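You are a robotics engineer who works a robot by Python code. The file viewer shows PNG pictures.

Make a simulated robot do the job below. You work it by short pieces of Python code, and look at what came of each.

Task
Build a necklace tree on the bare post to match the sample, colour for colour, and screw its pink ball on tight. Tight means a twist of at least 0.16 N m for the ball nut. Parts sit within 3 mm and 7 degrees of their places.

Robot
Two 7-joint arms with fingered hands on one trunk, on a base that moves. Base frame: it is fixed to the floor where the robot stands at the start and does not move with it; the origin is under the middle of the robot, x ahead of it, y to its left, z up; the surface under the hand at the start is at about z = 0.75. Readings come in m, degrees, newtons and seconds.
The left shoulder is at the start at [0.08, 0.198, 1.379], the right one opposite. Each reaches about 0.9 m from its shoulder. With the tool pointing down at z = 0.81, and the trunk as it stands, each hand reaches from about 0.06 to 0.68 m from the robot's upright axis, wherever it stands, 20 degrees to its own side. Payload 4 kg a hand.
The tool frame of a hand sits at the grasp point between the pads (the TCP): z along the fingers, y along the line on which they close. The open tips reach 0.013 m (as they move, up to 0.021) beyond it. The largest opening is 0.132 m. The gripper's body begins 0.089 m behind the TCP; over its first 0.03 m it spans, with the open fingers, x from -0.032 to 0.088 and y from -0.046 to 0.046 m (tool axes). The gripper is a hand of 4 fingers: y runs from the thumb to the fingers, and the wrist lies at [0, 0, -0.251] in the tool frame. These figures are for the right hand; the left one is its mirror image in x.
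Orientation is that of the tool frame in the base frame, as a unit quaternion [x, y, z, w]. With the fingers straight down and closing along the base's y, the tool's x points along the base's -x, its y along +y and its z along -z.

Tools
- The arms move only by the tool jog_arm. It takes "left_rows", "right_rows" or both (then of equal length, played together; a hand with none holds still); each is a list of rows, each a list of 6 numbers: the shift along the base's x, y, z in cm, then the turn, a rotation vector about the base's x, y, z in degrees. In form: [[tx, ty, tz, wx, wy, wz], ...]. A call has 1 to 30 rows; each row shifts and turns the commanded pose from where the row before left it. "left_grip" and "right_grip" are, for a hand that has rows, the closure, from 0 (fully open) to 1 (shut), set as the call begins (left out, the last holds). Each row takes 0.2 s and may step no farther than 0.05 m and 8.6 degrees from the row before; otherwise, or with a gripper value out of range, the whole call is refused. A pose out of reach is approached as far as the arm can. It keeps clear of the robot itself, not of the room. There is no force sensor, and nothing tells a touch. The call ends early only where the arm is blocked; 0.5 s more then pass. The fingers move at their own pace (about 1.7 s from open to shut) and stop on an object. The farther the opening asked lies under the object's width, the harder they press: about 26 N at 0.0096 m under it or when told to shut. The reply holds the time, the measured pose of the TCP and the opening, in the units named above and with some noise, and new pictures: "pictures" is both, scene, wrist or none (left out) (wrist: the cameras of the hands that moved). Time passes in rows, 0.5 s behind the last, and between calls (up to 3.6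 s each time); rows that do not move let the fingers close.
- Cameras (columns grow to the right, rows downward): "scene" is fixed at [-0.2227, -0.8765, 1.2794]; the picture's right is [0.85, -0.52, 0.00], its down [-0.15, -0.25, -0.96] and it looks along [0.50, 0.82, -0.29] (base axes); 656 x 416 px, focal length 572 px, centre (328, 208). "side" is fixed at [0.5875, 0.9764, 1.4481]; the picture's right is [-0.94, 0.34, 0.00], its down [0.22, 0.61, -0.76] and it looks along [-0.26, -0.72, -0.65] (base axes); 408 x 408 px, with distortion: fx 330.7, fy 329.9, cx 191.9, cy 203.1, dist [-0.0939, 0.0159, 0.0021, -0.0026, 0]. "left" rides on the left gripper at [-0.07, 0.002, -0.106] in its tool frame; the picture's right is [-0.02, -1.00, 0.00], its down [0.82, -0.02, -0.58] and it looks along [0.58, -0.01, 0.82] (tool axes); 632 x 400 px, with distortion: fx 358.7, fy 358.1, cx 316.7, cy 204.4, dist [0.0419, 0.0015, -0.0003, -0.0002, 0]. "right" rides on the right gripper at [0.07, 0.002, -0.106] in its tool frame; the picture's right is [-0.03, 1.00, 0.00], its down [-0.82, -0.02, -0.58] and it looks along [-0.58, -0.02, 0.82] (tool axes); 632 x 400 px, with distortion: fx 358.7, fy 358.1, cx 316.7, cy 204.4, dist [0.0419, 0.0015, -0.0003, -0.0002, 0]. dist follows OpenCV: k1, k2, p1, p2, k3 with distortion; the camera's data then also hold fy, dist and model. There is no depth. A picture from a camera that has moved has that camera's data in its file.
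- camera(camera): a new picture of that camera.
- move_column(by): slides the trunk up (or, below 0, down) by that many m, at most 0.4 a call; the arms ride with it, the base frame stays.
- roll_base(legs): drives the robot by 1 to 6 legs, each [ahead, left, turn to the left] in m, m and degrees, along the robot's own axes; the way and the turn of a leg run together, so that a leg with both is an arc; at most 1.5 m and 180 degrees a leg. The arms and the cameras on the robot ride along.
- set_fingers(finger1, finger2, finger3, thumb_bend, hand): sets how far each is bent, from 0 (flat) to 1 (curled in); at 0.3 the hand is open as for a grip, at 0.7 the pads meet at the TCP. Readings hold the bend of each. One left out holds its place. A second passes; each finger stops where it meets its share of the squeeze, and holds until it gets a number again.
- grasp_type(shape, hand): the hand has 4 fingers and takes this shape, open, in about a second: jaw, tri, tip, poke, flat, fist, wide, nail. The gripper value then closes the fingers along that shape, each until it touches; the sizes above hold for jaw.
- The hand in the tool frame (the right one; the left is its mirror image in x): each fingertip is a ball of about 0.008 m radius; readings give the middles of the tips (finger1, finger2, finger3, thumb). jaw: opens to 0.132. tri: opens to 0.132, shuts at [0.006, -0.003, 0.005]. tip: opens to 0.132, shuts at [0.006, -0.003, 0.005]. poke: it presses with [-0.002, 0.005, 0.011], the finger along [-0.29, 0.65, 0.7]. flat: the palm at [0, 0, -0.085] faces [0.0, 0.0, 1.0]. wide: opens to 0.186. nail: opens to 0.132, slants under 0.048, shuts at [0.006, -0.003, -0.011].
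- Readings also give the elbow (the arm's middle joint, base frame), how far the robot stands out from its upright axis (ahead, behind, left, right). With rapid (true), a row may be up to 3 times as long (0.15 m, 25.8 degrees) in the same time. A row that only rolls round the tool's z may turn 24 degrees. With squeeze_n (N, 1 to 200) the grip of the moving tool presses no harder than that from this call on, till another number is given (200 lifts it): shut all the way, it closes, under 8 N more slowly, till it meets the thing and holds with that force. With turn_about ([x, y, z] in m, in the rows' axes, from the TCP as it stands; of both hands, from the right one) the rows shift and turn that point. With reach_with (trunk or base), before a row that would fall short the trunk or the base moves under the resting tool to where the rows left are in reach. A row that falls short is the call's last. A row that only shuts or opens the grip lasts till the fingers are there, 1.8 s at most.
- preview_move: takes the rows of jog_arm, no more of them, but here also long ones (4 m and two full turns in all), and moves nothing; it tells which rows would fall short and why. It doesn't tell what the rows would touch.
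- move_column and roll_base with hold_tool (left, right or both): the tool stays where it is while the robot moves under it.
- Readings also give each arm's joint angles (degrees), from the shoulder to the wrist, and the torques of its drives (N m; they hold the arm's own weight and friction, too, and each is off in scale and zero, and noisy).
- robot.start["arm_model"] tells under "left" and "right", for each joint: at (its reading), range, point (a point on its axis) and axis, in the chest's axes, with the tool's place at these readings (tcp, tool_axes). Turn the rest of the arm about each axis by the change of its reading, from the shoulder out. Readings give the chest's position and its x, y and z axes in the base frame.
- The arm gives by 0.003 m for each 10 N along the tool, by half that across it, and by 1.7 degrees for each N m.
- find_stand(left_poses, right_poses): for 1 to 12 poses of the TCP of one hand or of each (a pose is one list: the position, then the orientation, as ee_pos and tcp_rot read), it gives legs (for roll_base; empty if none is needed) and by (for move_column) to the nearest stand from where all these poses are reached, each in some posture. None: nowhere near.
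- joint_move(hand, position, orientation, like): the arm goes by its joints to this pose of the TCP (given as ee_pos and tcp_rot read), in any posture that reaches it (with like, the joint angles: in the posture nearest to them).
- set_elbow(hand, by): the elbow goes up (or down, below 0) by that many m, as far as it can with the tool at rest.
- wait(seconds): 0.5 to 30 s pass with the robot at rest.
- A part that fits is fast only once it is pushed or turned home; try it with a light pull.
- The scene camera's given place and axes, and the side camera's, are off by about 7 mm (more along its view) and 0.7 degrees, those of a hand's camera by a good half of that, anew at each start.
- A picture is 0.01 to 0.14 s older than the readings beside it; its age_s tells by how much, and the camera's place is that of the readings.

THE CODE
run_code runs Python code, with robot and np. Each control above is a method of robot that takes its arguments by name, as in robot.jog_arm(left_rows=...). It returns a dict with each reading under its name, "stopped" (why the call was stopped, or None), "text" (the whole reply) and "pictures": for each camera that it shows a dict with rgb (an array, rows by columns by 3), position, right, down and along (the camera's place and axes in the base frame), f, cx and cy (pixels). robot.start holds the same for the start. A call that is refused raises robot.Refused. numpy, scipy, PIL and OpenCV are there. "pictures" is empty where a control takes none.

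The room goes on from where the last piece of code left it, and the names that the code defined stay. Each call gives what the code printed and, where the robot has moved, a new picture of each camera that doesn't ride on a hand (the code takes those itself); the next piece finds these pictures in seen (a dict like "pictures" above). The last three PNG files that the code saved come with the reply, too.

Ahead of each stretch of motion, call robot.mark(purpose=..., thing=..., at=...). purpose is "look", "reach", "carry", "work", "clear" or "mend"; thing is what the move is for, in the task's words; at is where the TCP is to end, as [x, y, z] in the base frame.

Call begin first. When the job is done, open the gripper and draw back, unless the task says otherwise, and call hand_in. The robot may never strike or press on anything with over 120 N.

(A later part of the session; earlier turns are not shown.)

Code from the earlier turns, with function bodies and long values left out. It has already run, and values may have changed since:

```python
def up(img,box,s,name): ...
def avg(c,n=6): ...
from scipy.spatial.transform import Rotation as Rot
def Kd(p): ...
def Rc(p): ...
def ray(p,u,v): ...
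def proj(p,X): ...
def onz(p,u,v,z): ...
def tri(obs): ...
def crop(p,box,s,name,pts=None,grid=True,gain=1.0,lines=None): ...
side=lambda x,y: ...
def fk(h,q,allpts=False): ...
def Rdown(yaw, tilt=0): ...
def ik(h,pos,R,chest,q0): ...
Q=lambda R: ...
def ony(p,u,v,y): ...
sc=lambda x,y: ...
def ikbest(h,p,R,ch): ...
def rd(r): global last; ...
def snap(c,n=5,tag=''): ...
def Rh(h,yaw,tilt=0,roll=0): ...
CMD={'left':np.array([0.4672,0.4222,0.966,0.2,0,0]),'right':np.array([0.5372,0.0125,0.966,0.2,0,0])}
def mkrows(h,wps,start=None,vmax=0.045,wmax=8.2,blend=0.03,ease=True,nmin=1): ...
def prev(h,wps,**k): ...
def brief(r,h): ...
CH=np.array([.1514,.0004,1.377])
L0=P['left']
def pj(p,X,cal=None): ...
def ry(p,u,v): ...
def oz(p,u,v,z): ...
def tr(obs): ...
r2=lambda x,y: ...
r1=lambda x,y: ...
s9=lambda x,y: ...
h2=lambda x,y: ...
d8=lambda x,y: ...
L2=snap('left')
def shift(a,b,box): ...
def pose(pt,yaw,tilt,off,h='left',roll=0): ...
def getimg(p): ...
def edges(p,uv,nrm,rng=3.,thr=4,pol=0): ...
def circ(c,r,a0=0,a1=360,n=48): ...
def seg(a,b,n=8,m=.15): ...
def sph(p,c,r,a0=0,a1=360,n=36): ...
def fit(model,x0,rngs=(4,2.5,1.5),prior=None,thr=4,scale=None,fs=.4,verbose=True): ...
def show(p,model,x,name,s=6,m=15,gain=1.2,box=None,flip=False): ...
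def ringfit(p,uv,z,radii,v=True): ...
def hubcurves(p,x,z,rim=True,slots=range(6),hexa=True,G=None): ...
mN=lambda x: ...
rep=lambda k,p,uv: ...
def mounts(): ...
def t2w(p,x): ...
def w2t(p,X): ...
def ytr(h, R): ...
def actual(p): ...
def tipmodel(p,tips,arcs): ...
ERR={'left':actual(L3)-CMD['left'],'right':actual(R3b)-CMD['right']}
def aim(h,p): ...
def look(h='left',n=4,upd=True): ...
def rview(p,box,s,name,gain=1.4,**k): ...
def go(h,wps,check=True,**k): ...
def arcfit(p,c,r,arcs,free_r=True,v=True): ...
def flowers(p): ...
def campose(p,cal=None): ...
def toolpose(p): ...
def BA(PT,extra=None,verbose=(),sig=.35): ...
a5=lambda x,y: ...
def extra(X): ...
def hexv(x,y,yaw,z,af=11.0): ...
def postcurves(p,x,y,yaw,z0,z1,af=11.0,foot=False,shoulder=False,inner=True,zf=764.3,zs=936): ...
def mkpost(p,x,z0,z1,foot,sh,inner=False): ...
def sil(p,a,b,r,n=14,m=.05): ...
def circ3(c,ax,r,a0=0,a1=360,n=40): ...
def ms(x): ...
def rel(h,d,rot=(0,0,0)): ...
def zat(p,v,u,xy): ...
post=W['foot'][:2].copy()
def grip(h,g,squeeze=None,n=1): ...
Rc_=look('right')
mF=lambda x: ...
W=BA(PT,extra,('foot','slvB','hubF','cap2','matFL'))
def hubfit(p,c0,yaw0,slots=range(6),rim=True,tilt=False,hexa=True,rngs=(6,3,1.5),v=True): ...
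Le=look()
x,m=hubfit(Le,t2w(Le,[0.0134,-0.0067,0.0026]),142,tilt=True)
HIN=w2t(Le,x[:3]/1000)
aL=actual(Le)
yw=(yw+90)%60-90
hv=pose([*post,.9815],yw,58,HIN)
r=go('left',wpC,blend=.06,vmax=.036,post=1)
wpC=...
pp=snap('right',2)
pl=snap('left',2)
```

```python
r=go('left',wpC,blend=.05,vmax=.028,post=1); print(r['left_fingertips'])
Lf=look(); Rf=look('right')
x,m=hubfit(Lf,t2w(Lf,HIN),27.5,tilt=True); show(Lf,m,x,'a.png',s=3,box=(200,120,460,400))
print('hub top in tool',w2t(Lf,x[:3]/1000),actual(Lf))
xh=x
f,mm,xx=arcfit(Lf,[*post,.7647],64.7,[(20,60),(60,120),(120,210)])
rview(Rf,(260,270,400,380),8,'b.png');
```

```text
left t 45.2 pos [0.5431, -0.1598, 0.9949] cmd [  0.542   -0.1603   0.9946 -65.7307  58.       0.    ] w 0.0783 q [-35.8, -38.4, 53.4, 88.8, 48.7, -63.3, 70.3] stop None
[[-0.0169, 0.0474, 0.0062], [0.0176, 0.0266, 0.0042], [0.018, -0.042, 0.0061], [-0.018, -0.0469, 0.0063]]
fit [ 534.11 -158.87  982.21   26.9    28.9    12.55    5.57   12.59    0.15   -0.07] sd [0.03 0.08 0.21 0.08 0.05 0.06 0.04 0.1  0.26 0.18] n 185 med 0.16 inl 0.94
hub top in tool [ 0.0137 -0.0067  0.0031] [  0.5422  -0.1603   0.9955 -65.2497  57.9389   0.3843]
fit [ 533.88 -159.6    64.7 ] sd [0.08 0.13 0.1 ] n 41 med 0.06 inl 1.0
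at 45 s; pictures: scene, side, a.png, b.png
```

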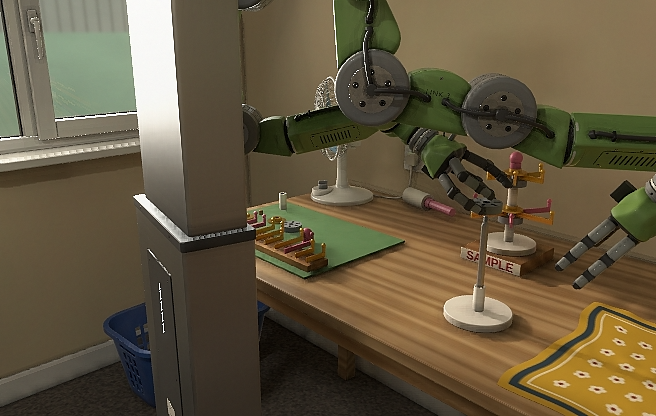

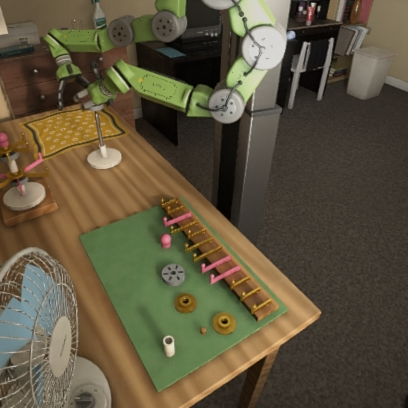

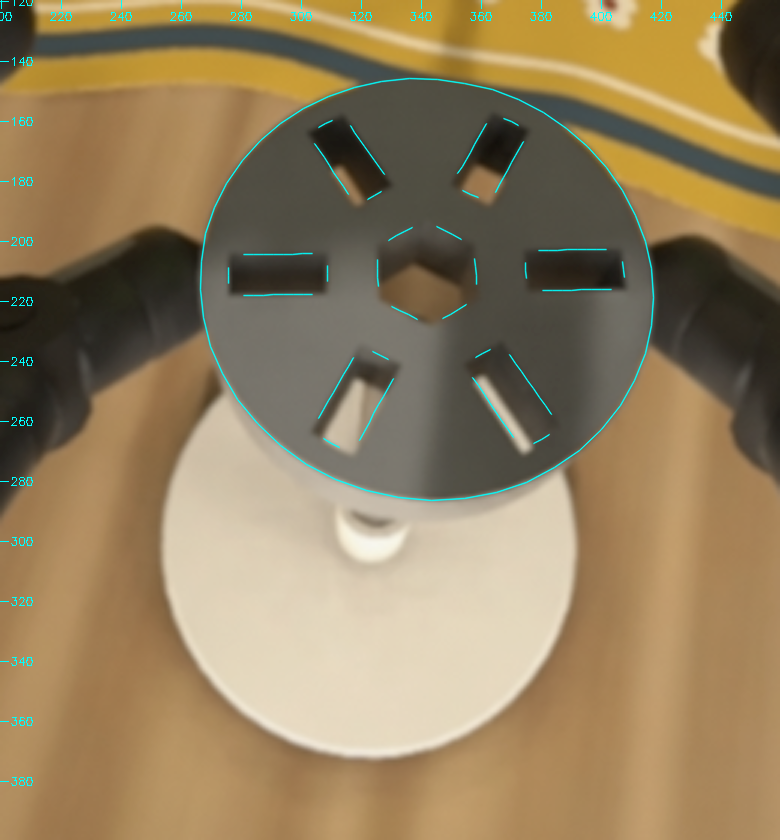

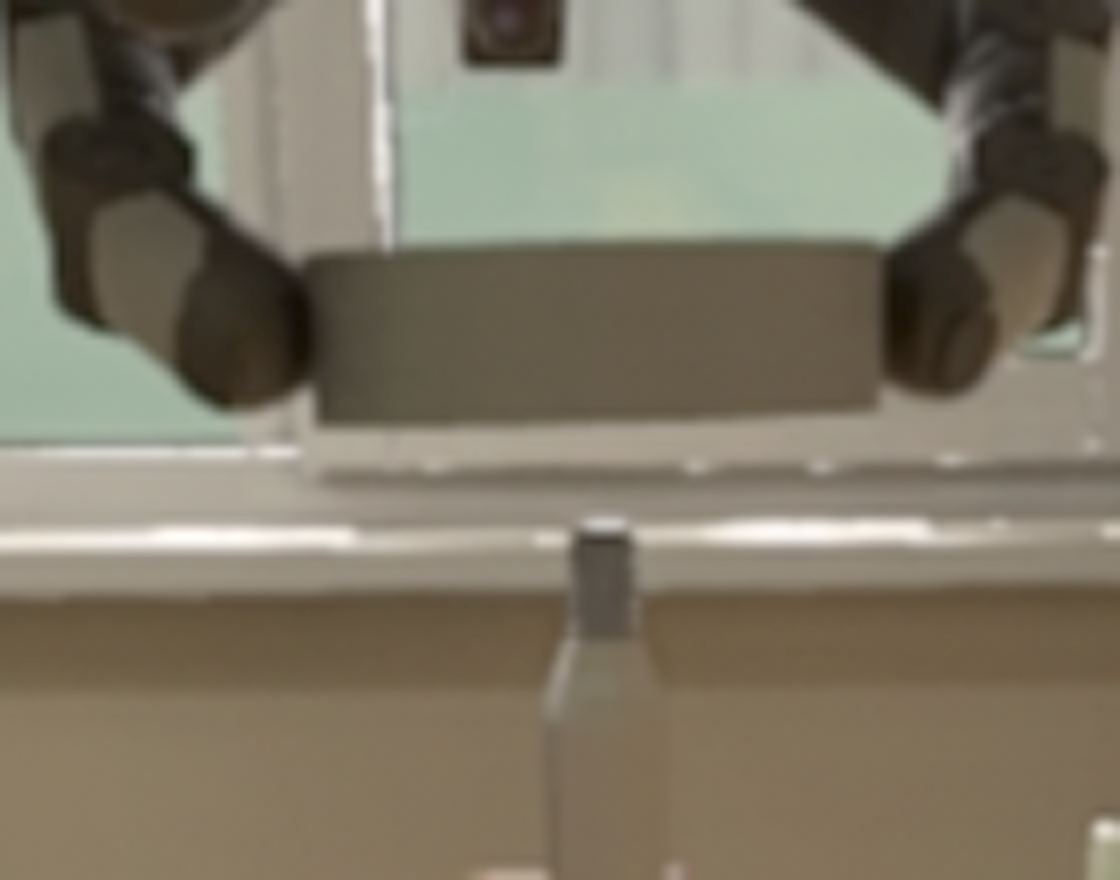

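```python
def about(h,off,d,dyaw=0,dt=0,dr=0):
    c=CMD[h]; pt=c[:3]+Rh(h,*c[3:])@off
    return pose(pt+np.array(d)/1000,c[3]+dyaw,c[4]+dt,off,h,c[5]+dr)
r=go('left',[about('left',HIN,[0,-.4,-26],.6)],vmax=.01,post=1)
Lg=look(); Rg=look('right')
x,m=hubfit(Lg,t2w(Lg,HIN),27.5,tilt=True,hexa=False); 
crop(Lg,(305,175,380,245),12,'a.png',gain=1.8)
print('hub top in tool',w2t(Lg,x[:3]/1000),actual(Lg))
f,mm,xx=arcfit(Lg,[*post,.7647],64.7,[(20,60),(60,120),(120,210)])
rview(Rg,(260,260,400,360),8,'b.png');
```

```text
left t 46.3 pos [0.5418, -0.1603, 0.9694] cmd [  0.542   -0.1606   0.9686 -65.1307  58.       0.    ] w 0.0783 q [-36.4, -37.4, 50.4, 86.7, 48.0, -58.6, 67.2] stop None
fit [ 534.38 -159.49  956.12   27.46   28.87   12.56    5.66   12.25    0.44   -0.19] sd [0.02 0.08 0.19 0.07 0.04 0.05 0.04 0.2  0.19 0.18] n 188 med 0.18 inl 0.98
hub top in tool [ 0.0136 -0.0067  0.003 ] [  0.5425  -0.1609   0.9692 -64.8976  57.9743   0.2333]
fit [ 535.96 -159.14   64.58] sd [0.07 0.11 0.09] n 41 med 0.04 inl 1.0
at 46 s; pictures: scene, side, a.png, b.png
```

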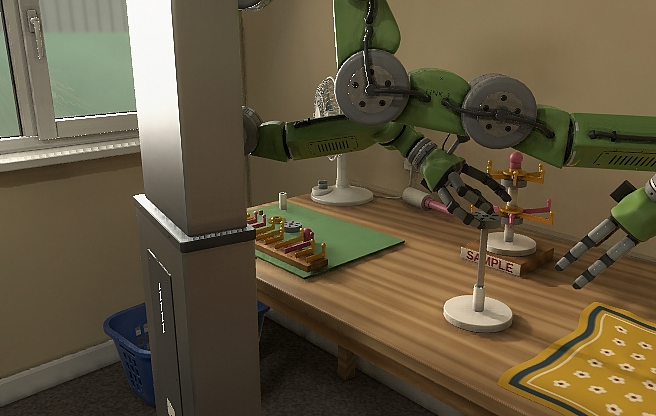

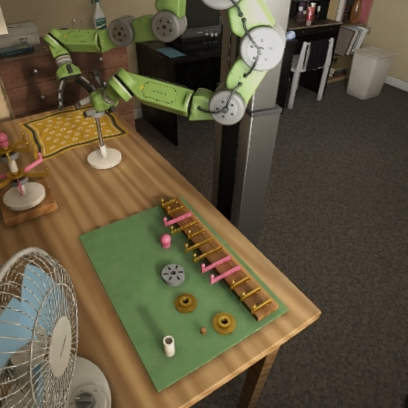

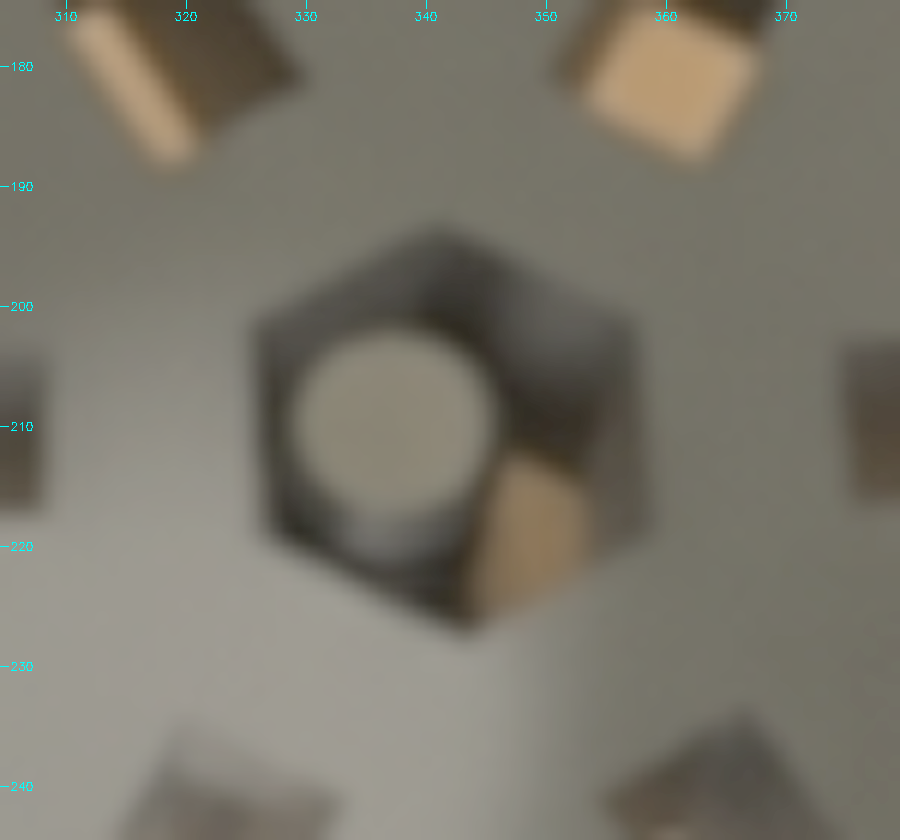

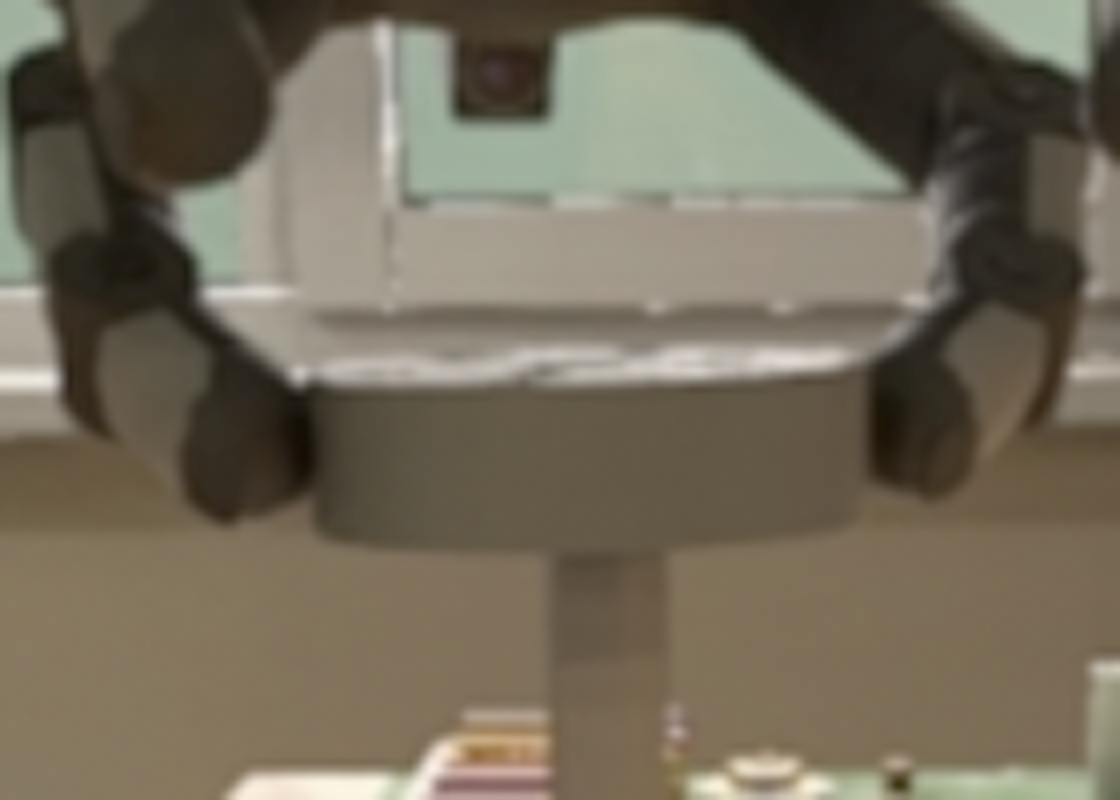

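```python
def stud(p,zt):
    c=np.r_[post,zt]
    uv=pj(p,t2w(p,HIN))[0]
    return fit(lambda x:[(p,circ([x[0]/1000,x[1]/1000,zt],x[2]/1000,n=36))],[*(oz(p,*guess,zt)[:2]*1000),3.4],rngs=(2,1.5),prior=[3,3,.3],thr=2)
guess=(337.6,209.6); s=stud(Lg,.9554); d=s[:2]-x[:2]; print(d)
r=go('left',[about('left',HIN,[d[0],d[1],0])],post=1)
Lh=look()
x,m=hubfit(Lh,t2w(Lh,HIN),27.5,tilt=True,hexa=False)
guess=(341,210); s=stud(Lh,.9554); print(s[:2]-x[:2])
crop(Lh,(305,175,380,245),12,'a.png',gain=1.8)
print(actual(Lh)-actual(Lg))
f,mm,xx=arcfit(Lh,[*post,.7647],64.7,[(20,60),(60,120),(120,210)])
```

```text
fit [ 536.08 -159.13    3.08] sd [0.03 0.03 0.02] n 39 med 0.08 inl 1.0
[1.6964 0.3587]
left t 46.8 pos [0.5455, -0.1593, 0.9695] cmd [  0.5437  -0.1602   0.9686 -65.1307  58.       0.    ] w 0.0783 q [-36.0, -37.1, 50.4, 86.6, 48.4, -58.9, 67.0] stop None
fit [ 536.94 -157.88  957.22   27.35   28.89   12.56    5.64   12.25    0.56   -0.14] sd [0.03 0.08 0.2  0.07 0.05 0.05 0.04 0.2  0.19 0.18] n 185 med 0.16 inl 0.97
fit [ 536.46 -158.65    3.1 ] sd [0.03 0.03 0.02] n 39 med 0.05 inl 1.0
[-0.486  -0.7752]
[ 0.0026  0.0016  0.0011 -0.0898 -0.0809 -0.0003]
fit [ 535.97 -158.35   64.78] sd [0.07 0.12 0.09] n 41 med 0.04 inl 1.0
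at 47 s; pictures: scene, side, a.png
```

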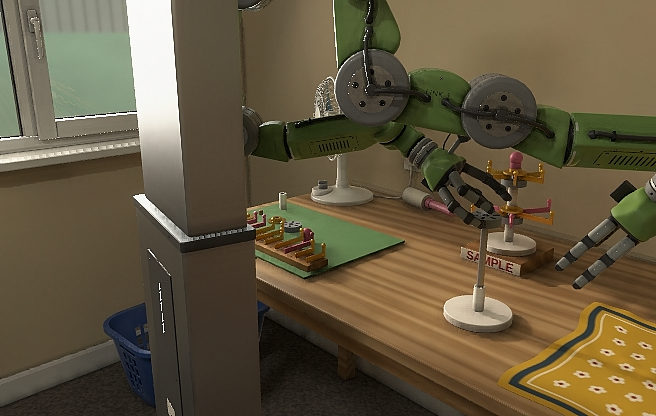

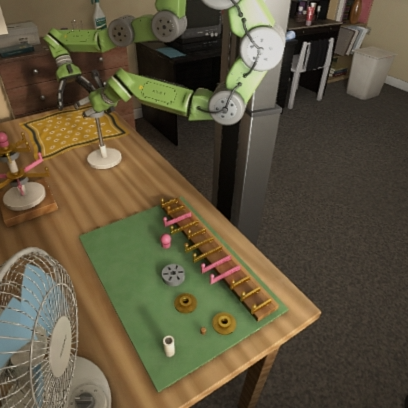

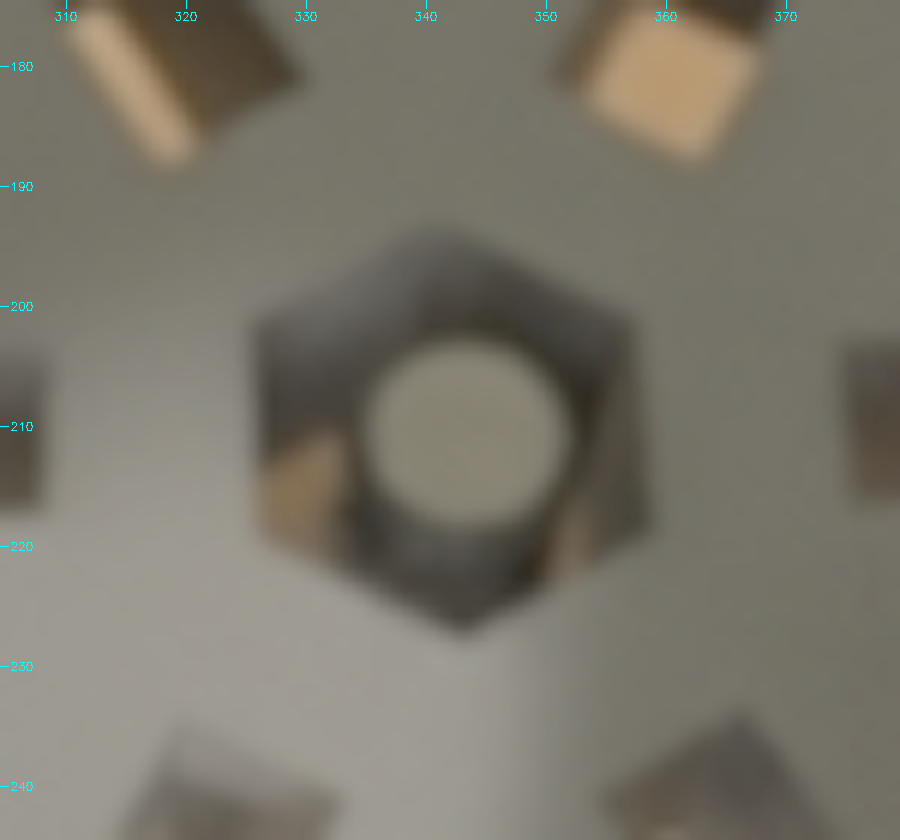

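```python
r=go('left',[about('left',HIN,[0,0,-32])],vmax=.006,post=1); print(r['left_fingertips'])
Li=look(); Ri=look('right')
x,m=hubfit(Li,t2w(Li,HIN),27.5,tilt=True,hexa=False)
print('hub top in tool',w2t(Li,x[:3]/1000),actual(Li))
f,mm,xx=arcfit(Li,[*post,.7647],64.7,[(20,60),(60,120),(120,210)])
crop(Li,(230,110,450,400),4,'a.png',gain=1.5)
print(shift(Rc_,Ri,(250,50,390,150)))
rview(Ri,(230,50,410,360),3,'b.png');
```

```text
left t 48.5 pos [0.5436, -0.1602, 0.9385] cmd [  0.5437  -0.1602   0.9366 -65.1307  58.       0.    ] w 0.0783 q [-36.1, -35.2, 46.6, 83.7, 49.4, -54.1, 62.0] stop None
[[-0.0169, 0.0474, 0.0062], [0.0176, 0.0266, 0.0042], [0.018, -0.042, 0.0061], [-0.018, -0.0469, 0.0063]]
fit [ 535.21 -158.61  925.     27.3    28.84   12.55    5.62   12.25   -0.28   -0.54] sd [0.03 0.09 0.22 0.09 0.05 0.07 0.05 0.2  0.22 0.21] n 156 med 0.18 inl 0.95
hub top in tool [ 0.0136 -0.0068  0.0029] [  0.5434  -0.16     0.9381 -65.0466  57.9237   0.0314]
fit [ 535.44 -158.8    64.56] sd [0.07 0.11 0.08] n 41 med 0.05 inl 1.0
[-0.1418  0.4273]
at 49 s; pictures: scene, side, a.png, b.png
```

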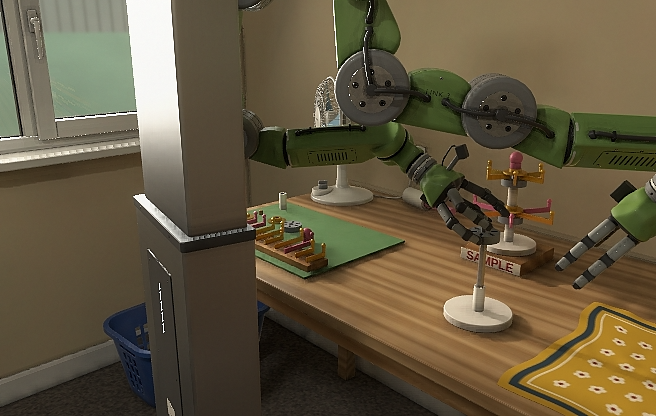

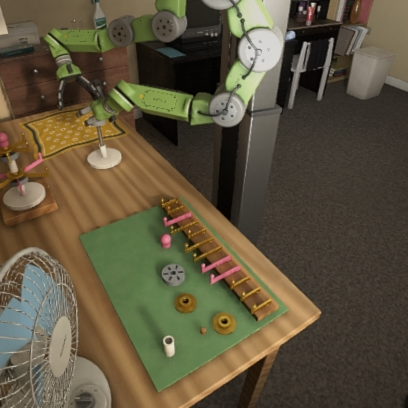

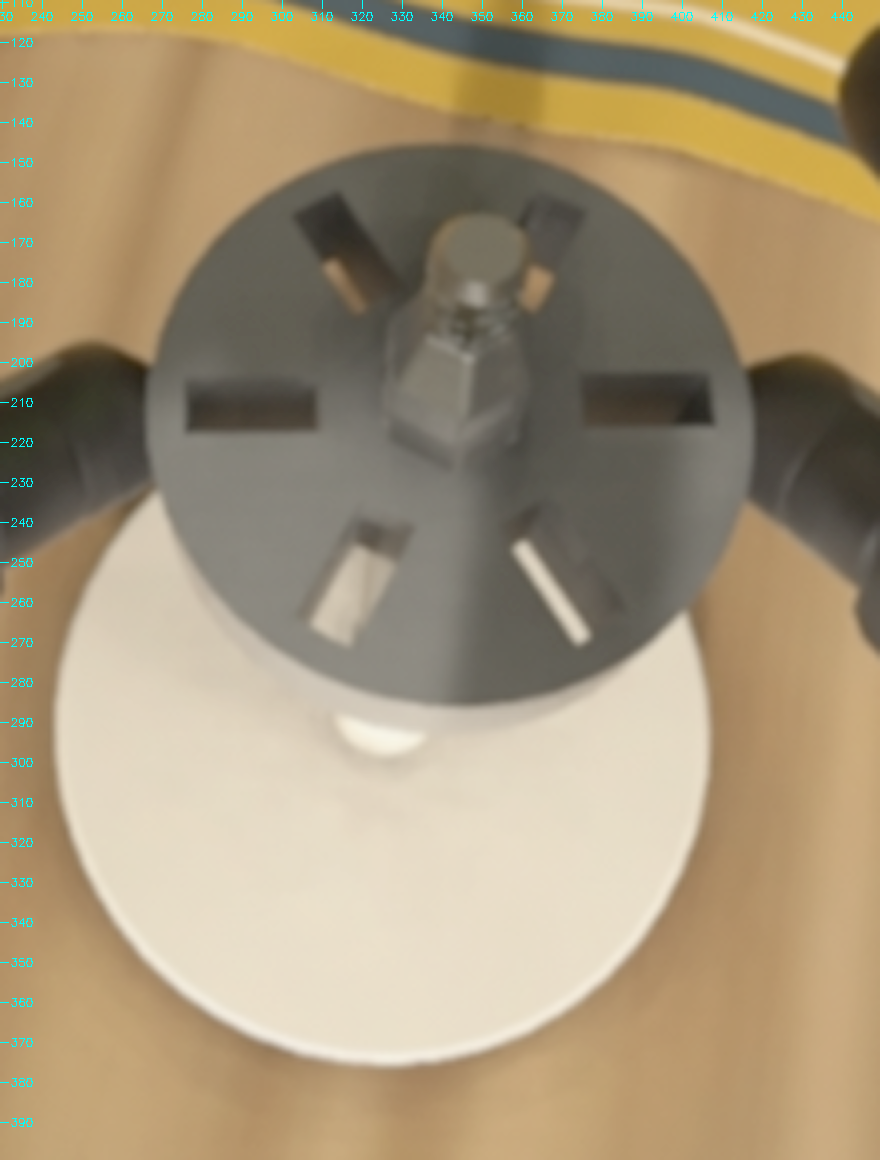

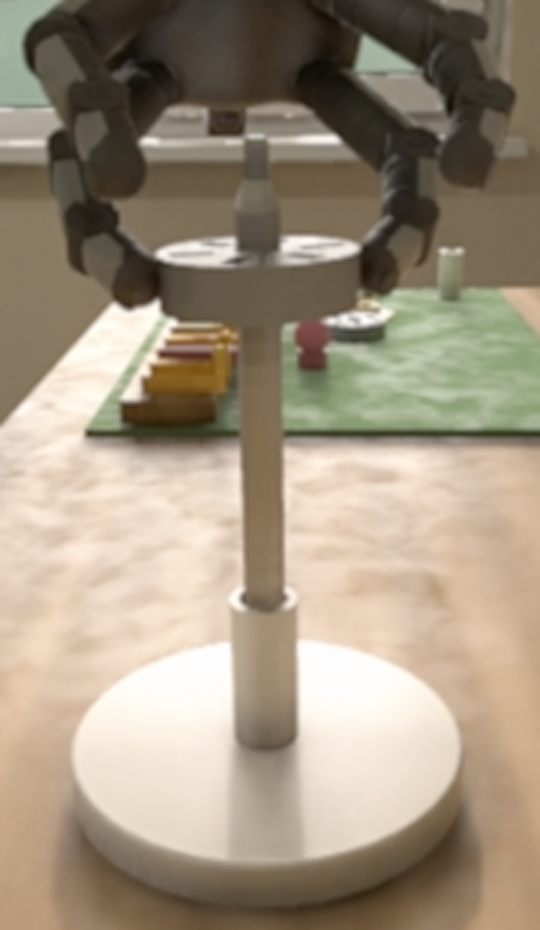

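```python
r=go('left',[about('left',HIN,[0,0,-92])],vmax=.015,post=1); print(r['left_fingertips'])
Lj=look(); Rj=look('right')
x,m=hubfit(Lj,t2w(Lj,HIN),27.5,tilt=True,hexa=False,slots=[0,1,3,4])
print('hub top in tool',w2t(Lj,x[:3]/1000),actual(Lj))
crop(Lj,(200,60,480,400),3,'a.png',gain=1.5)
print(shift(Rc_,Rj,(250,50,390,110)))
rview(Rj,(230,50,410,250),5,'b.png');
fit(lambda x:[(Rj,circ([*post,x[0]/1000],.029,200,360,30))],[815],rngs=(5,3,2)); fit(lambda x:[(Rc_,circ([*post,x[0]/1000],.011,200,360,20))],[815],rngs=(3,2))
```

```text
left t 50.6 pos [0.5446, -0.16, 0.8451] cmd [  0.5437  -0.1602   0.8446 -65.1307  58.       0.    ] w 0.0783 q [-36.2, -26.3, 34.0, 73.0, 56.3, -41.0, 44.2] stop None
[[-0.0169, 0.0474, 0.0062], [0.0176, 0.026, 0.005], [0.0176, -0.0429, 0.0064], [-0.018, -0.0469, 0.0063]]
fit [ 534.16 -157.61  832.26   27.49   28.73   12.32    5.56   12.25    0.51   -0.39] sd [0.05 0.13 0.33 0.13 0.08 0.1  0.06 0.2  0.28 0.28] n 109 med 0.12 inl 0.91
hub top in tool [ 0.0132 -0.0074  0.0024] [  0.543   -0.159    0.8447 -64.9036  57.8081   0.2485]
[0.0558 0.7149]
fit [817.05] sd [0.11] n 29 med 0.27 inl 0.93
fit [818.12] sd [0.21] n 20 med 0.59 inl 0.55
at 51 s; pictures: scene, side, a.png, b.png
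```

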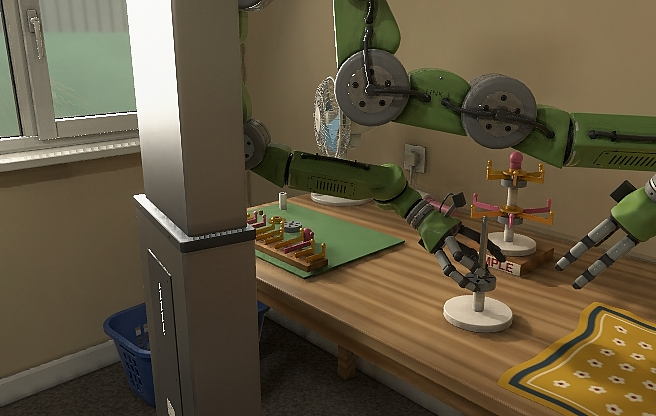

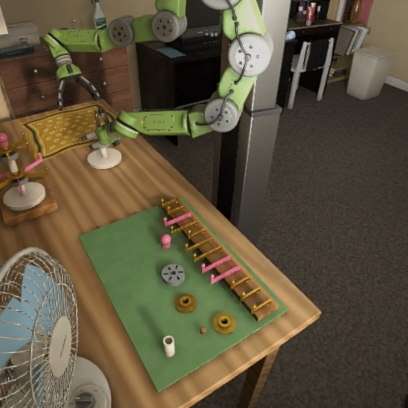

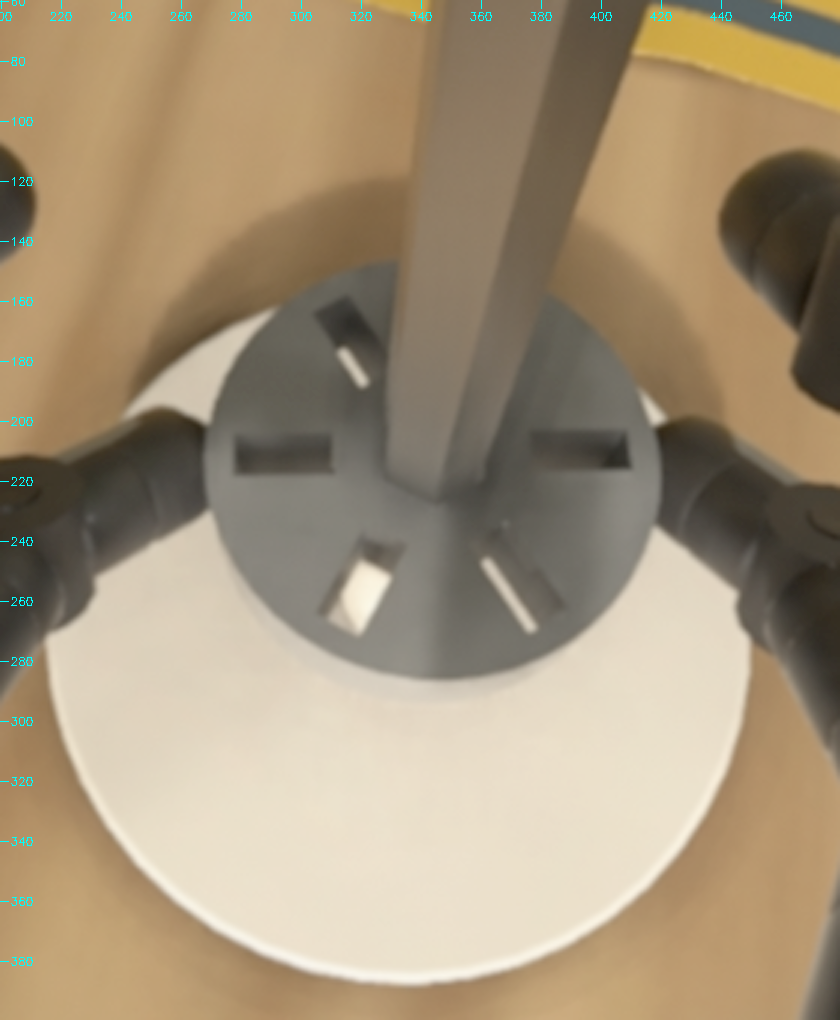

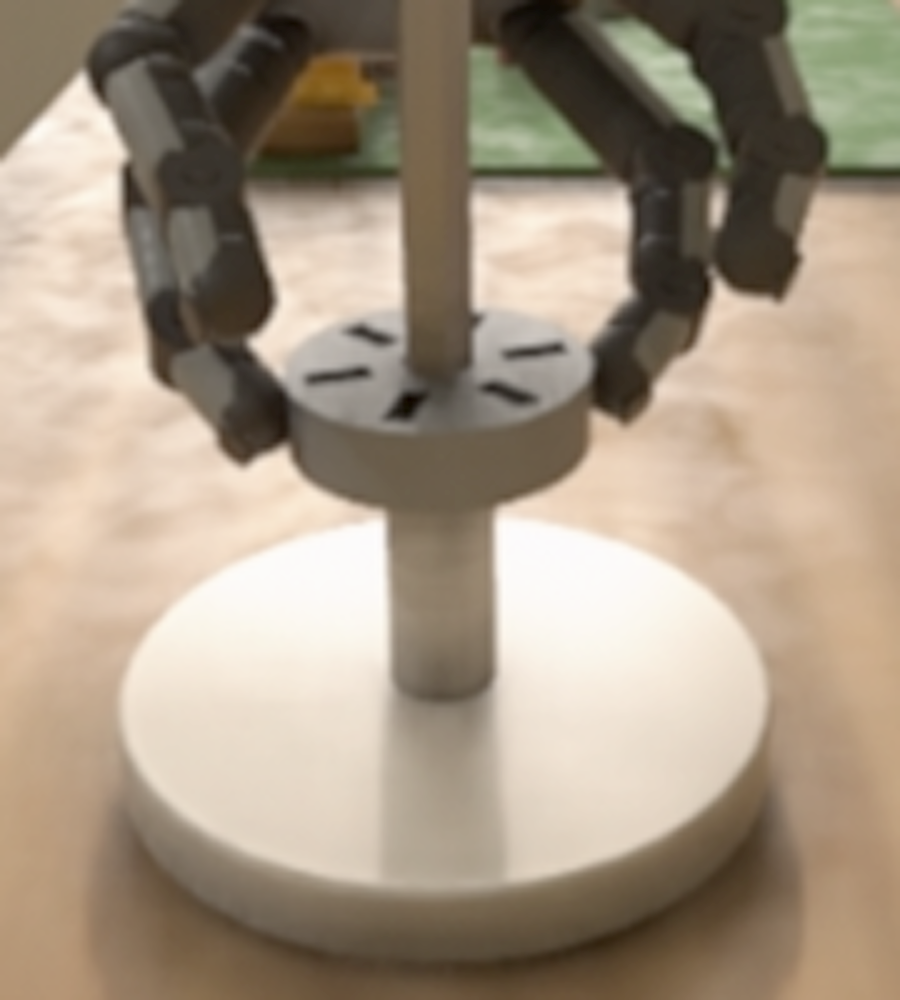

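```python
def probe(h,wps,start=None,n=30):
    rows,path=mkrows(h,wps,start=start,blend=0,ease=False)
    idx=np.unique(np.linspace(0,len(rows),min(n,len(rows))+1).round().astype(int)); pp=path[idx]
    rows=[[float(x) for x in np.r_[(b[:3]-a[:3])*100,Rot.from_matrix(Rh(h,*b[3:])@Rh(h,*a[3:]).T).as_rotvec(degrees=True)]] for a,b in zip(pp[:-1],pp[1:])]
    return len(rows),robot.preview_move(**{h+'_rows':rows})['text'].split('\n')[0]
Bs=np.array([W['b%d'%i] for i in range(12)]); print(Bs)
LONG=[3,4,5,6,8,9]
u=np.array([np.cos(np.radians(11.7)),np.sin(np.radians(11.7))])
for i in range(12):
    g=Bs[i,:2]-u*(.04 if i in LONG else .02)
    print(i,g.round(3),probe('left',[[.52,-.10,.88,-65,50],[.56,.1,.9,-20,10],[.53,g[1],.88,11.7,0],[*g,.86,11.7,0],[*g,.785,11.7,0]]))
```

```text
[[0.316  0.6396 0.8013]
 [0.3241 0.6017 0.8015]
 [0.3327 0.5629 0.8015]
 [0.3724 0.5303 0.8015]
 [0.3814 0.4918 0.8014]
 [0.389  0.453  0.8014]
 [0.3977 0.4145 0.8015]
 [0.3746 0.3693 0.8014]
 [0.4141 0.337  0.8015]
 [0.4219 0.2985 0.8015]
 [0.3974 0.2537 0.8015]
 [0.4061 0.2131 0.8015]]
0 [0.296 0.636] (28, 'every row is in reach')
1 [0.305 0.598] (27, 'every row is in reach')
2 [0.313 0.559] (26, 'every row is in reach')
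3 [0.333 0.522] (25, 'every row is in reach')
4 [0.342 0.484] (24, 'every row is in reach')
5 [0.35  0.445] (23, 'every row is in reach')
6 [0.359 0.406] (22, 'every row is in reach')
7 [0.355 0.365] (21, 'every row is in reach')
8 [0.375 0.329] (20, "left hand would fall short: row 20 (row 20: the arm would meet the robot's body; short by 0.043 m and 0.0 degrees; another posture of the arm reaches the last pose; with reach_with the robot looks for a place from which the rows are in reach)")
9 [0.383 0.29 ] (19, "left hand would fall short: row 18, 19 (row 18: the arm would meet the robot's body; short by 0.035 m and 0.0 degrees; the last pose is in reach with the trunk moved by 0.05 m; with reach_with the robot looks for a place from which the rows are in reach)")
10 [0.378 0.25 ] (19, "left hand would fall short: row 17, 18, 19 (row 17: the arm would meet the robot's body; short by 0.028 m and 0.0 degrees; no clear posture reaches the last pose from here; it does with the base 0.071 m ahead and 0.071 to the left; it does with the tool turned by [-13.0, 8.0, 0.0] degrees about the base axes; with reach_with the robot looks for a place from which the rows are in reach)")
11 [0.387 0.209] (18, 'every row is in reach')
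at 51 s; pictures: scene, side
```

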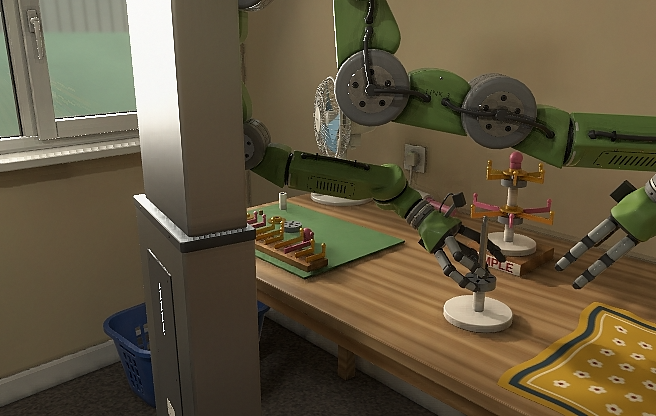

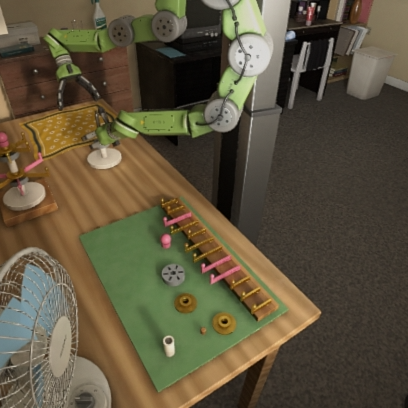

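```python
r=go('left',[about('left',HIN,[0,0,-1.2])],quiet=True)
robot.mark(purpose="clear",thing="grey hub",at=[0.57,0.12,0.93])
r=rd(robot.grasp_type(shape='jaw',hand='left')); print(r['left_fingertips'])
c=CMD['left']
r=go('left',[[c[0]-.022,c[1]+.05,c[2]+.02,c[3],56],[.535,.0,.905,-45,30],[.57,.12,.93,-10,0]],blend=.04,vmax=.035)
Rk=look('right'); Lk=look()
rview(Rk,(230,50,410,330),4,'b.png'); crop(Lk,(0,0,632,400),2,'a.png',gain=1.2);
```

```text
[[-0.0175, 0.0736, 0.0054], [0.0183, 0.0729, 0.0059], [0.0178, -0.0726, 0.0059], [-0.0175, -0.0739, 0.0048]]
left t 55.7 pos [0.5719, 0.12, 0.931] cmd [  0.57   0.12   0.93 -10.     0.     0.  ] w 0.1313 q [-12.9, -36.3, 82.0, 57.3, 46.4, -129.0, 138.9] stop None
at 56 s; pictures: scene, side, b.png, a.png
```

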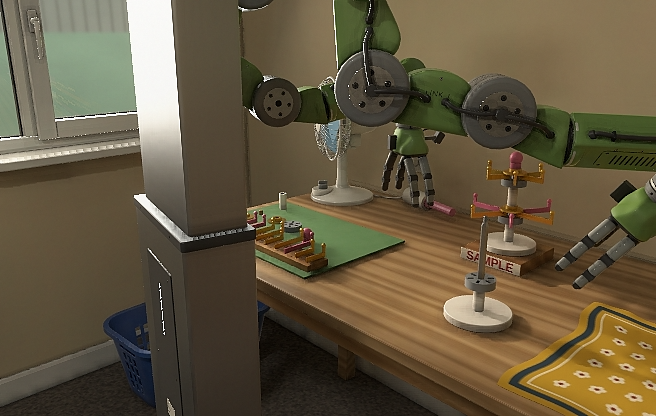

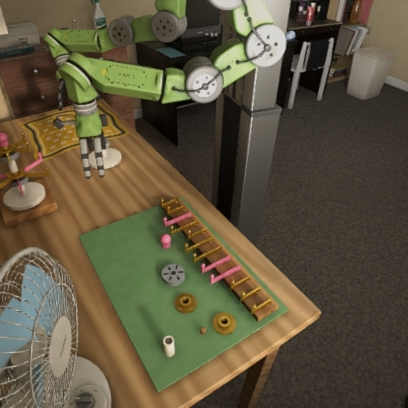

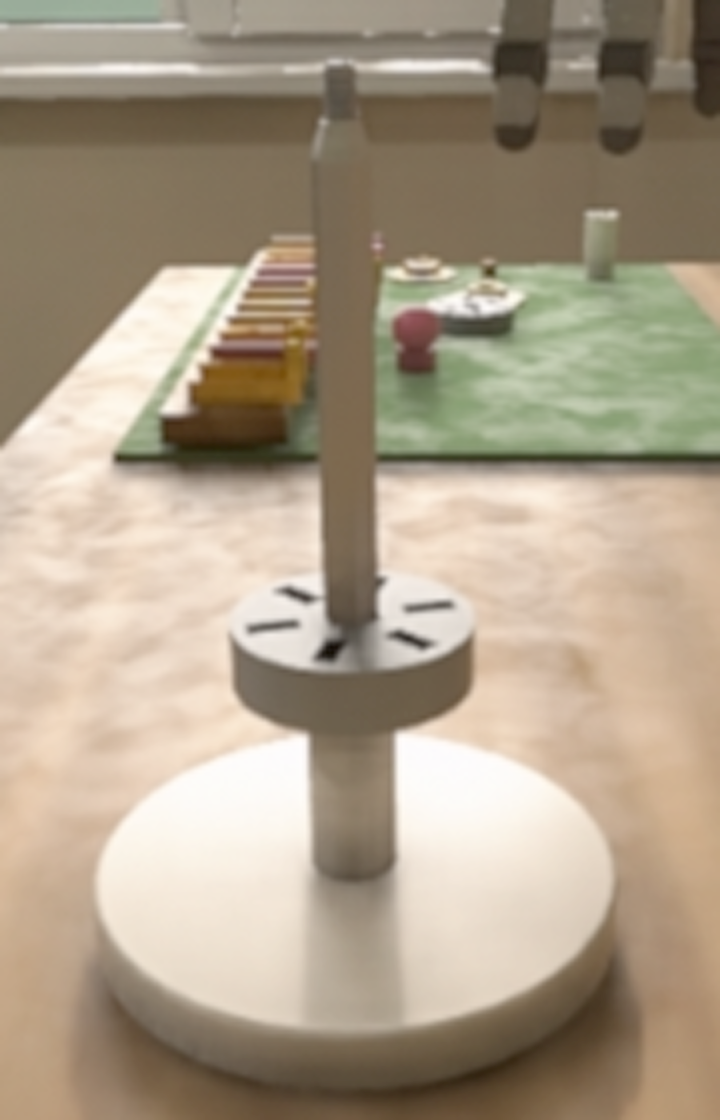

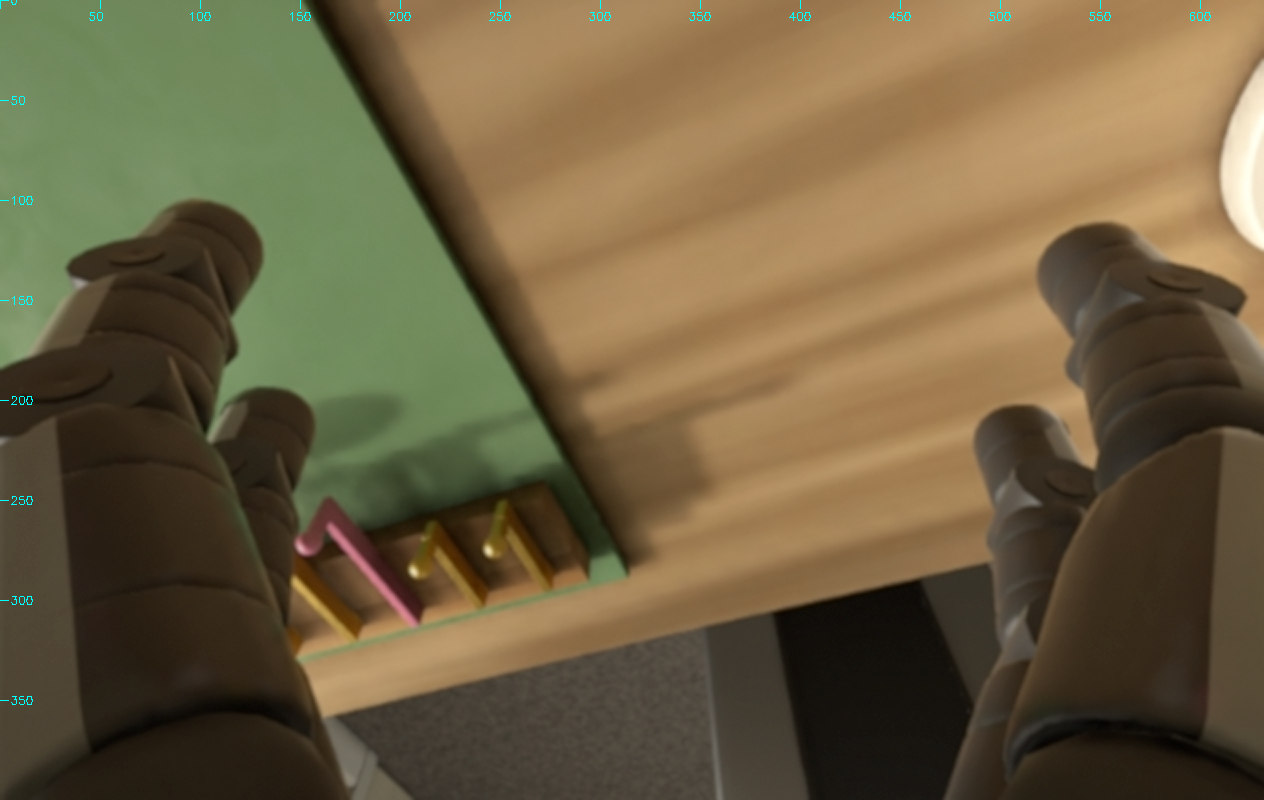

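```python
def slotpose(yaw,r,z,c=None):
    c=post if c is None else c
    a=np.radians(yaw); return np.array([c[0]+r*np.cos(a),c[1]+r*np.sin(a),z,yaw,0,0])
for sh in ([.08,.14,0],[.09,.17,0]):
    sh=np.r_[sh,0,0,0]; print(sh)
    for yaw in (27.5,-32.5,-92.5,-152.5,-212.5,-272.5):
        s=slotpose(yaw,.071,.845)
        print(yaw,probe('left',[np.r_[.55,.05,.93,min(yaw,-10)*.8,0,0]+sh*.6,s+[0,0,.05,0,0,0]+sh,s+sh])[1][:230],ikbest('left',s[:3]+sh[:3],Rh('left',yaw),CH)[0].round())
    for i in (3,9,10,11,0,1,2):
        g=Bs[i,:2]-u*.0335
        print(i,probe('left',[np.r_[.5,g[1],.88,11.7,0,0]+sh,np.r_[g,.86,11.7,0,0]+sh,np.r_[g,.78,11.7,0,0]+sh])[1][:200])
```

```text
[0.08 0.14 0.   0.   0.   0.  ]
27.5 every row is in reach [ -22.    6.   56.   21.   31. -101.  171.]
-32.5 every row is in reach [-30.  17.  49.  15.  29. -97. 117.]
-92.5 every row is in reach [ -37.    4.   56.   25.   32. -103.   67.]
-152.5 every row is in reach [ -38.  -16.   64.   43.   36. -110.   11.]
-212.5 every row is in reach [ -29.  -23.   59.   59.   39. -116.  -55.]
-272.5 every row is in reach [ -21.   -9.   47.   58.   40. -118. -122.]
3 every row is in reach
9 every row is in reach
10 every row is in reach
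11 every row is in reach
0 left hand would fall short: row 14, 15 (row 14: the arm is stretched; short by 0.039 m and 1.0 degrees; the last pose is in reach with the trunk moved by -0.1 m; with reach_with the robot looks for a 
1 left hand would fall short: row 14 (row 14: the arm is stretched; short by 0.038 m and 1.0 degrees; the last pose is in reach with the trunk moved by -0.15 m; with reach_with the robot looks for a pla
2 every row is in reach
[0.09 0.17 0.   0.   0.   0.  ]
27.5 every row is in reach [ -19.    6.   53.   26.   32. -103.  168.]
-32.5 every row is in reach [-26.  15.  51.  16.  30. -97. 113.]
-92.5 every row is in reach [ -33.    1.   58.   27.   33. -104.   63.]
-152.5 every row is in reach [ -33.  -19.   64.   46.   36. -111.    7.]
-212.5 every row is in reach [ -24.  -24.   58.   60.   39. -117.  -60.]
-272.5 every row is in reach [ -16.   -9.   46.   58.   40. -118. -127.]
3 every row is in reach
9 every row is in reach
10 every row is in reach
11 every row is in reach
0 left hand would fall short: row 13, 14, 15 (row 13: the arm is stretched; short by 0.017 m and 1.0 degrees; the last pose is in reach with the trunk moved by -0.2 m; with reach_with the robot looks fo
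1 left hand would fall short: row 13, 14, 15 (row 13: the arm is stretched; short by 0.019 m and 1.0 degrees; the last pose is in reach with the trunk moved by -0.1 m; with reach_with the robot looks fo
2 left hand would fall short: row 13, 14 (row 13: the arm is stretched; short by 0.019 m and 1.0 degrees; the last pose is in reach with the trunk moved by -0.15 m; with reach_with the robot looks for a
at 56 s; pictures: scene, side
```

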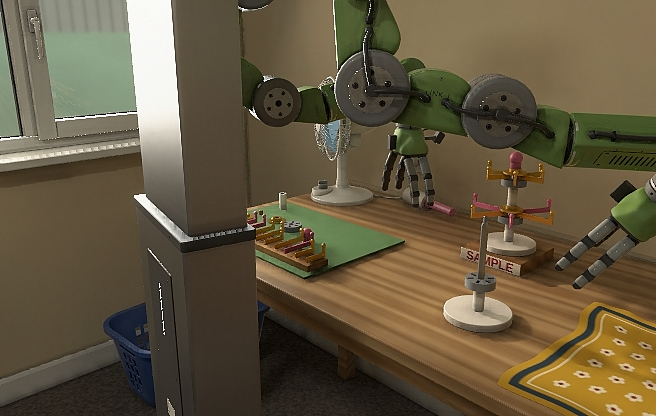

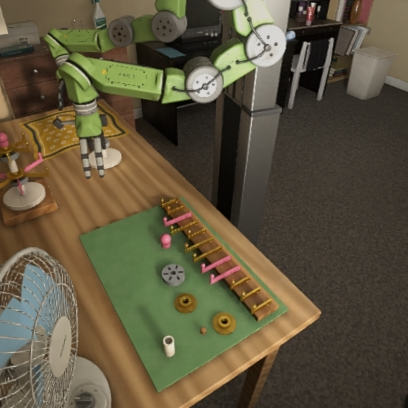

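```python
robot.mark(purpose="reach",thing="long arms (stand from which rack and all six slots are in reach)",at=[0.57,0.12,0.93])
r=rd(robot.roll_base(legs=[[-0.08,-0.16,0]],hold_tool='both')); print(r['text'])
```

```text
time_s: 60.1
left_ee_pos: [0.5712, 0.1236, 0.9285]
left_tcp_rot: [0.088, 0.996, 0.001, 0.001]
left_gripper_width: 0.1313
left_shape: jaw
left_bend: [0.3, 0.3, 0.3, 0.3]
left_fingertips: [[-0.0188, 0.0747, 0.005], [0.0178, 0.0734, 0.0046], [0.0178, -0.0736, 0.0054], [-0.0175, -0.0739, 0.0048]]
left_joint angles: [10.9, -12.8, 70.3, 45.4, 46.3, -128.7, 115.0]
left_joint torques: [-0.22, 10.84, 10.85, 5.39, 0.08, -0.02, -0.02]
left_elbow: [0.2681, 0.0642, 1.1503]
right_ee_pos: [0.5844, -0.3416, 0.9248]
right_tcp_rot: [0.756, -0.581, -0.24, -0.183]
right_gripper_width: 0.1318
right_shape: jaw
right_bend: [0.3, 0.3, 0.3, 0.3]
right_fingertips: [[0.0182, 0.0747, 0.0051], [-0.0179, 0.0735, 0.0046], [-0.0181, -0.0748, 0.0052], [0.018, -0.0739, 0.0049]]
right_joint angles: [15.2, 6.5, 51.0, 36.2, 156.6, 141.9, -78.6]
right_joint torques: [-0.52, 13.57, 12.0, 6.03, 0.46, 0.5, -0.05]
right_elbow: [0.3216, -0.4018, 1.1467]
trunk travel left (down, up): [-0.783, 0.057]
robot x, y, heading: [0.0683, -0.1574, 0.6]
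stands out: [0.613, 0.275, 0.365, 0.384]
chest position: [0.0708, -0.1564, 1.3741]
chest axes: [[1.0, 0.0036, -0.0025], [-0.0036, 1.0, 0.0], [0.0025, 0.0, 1.0]]
at 60 s; pictures: scene, side
```

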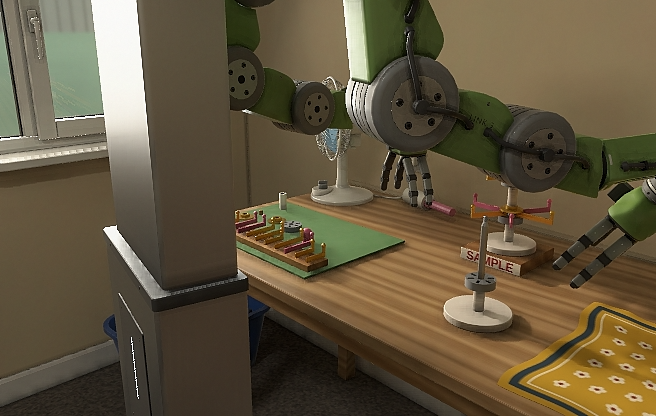

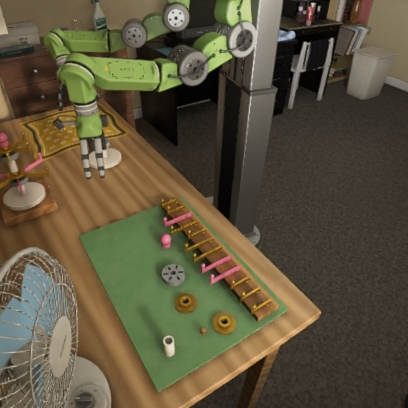

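```python
Rl=look('right'); Ll=look()
print(actual(Rl),actual(Ll),ERR)
print(shift(Rk,Rl,(250,50,390,150)),pj(Rl,W['foot'])-pj(Rk,W['foot']))
print(shift(Lk,Ll,(190,230,320,300)),pj(Ll,W['b11'])-pj(Lk,W['b11']))
rview(Rl,(230,50,410,330),3,'b.png');
crop(L0,(130,0,620,125),2.7,'a.png',gain=1.3)
crop(L2,(370,90,540,220),7,'c.png',gain=1.3);
```

```text
[  0.5825  -0.3407   0.9245 104.905  -35.1493  -0.1859] [  0.5708   0.1239   0.931  -10.0814   0.046    0.0847] {'left': array([ 0.0008,  0.0039,  0.001 , -0.0814,  0.046 ,  0.0847]), 'right': array([-0.0029,  0.0037, -0.0005, -0.095 , -0.1493, -0.1859])}
[ 0.5571 -2.4994] [[-0.0352 -2.9459]]
[ 2.9359 -0.7751] [[3.7433 1.1761]]
at 60 s; pictures: b.png, a.png, c.png
```

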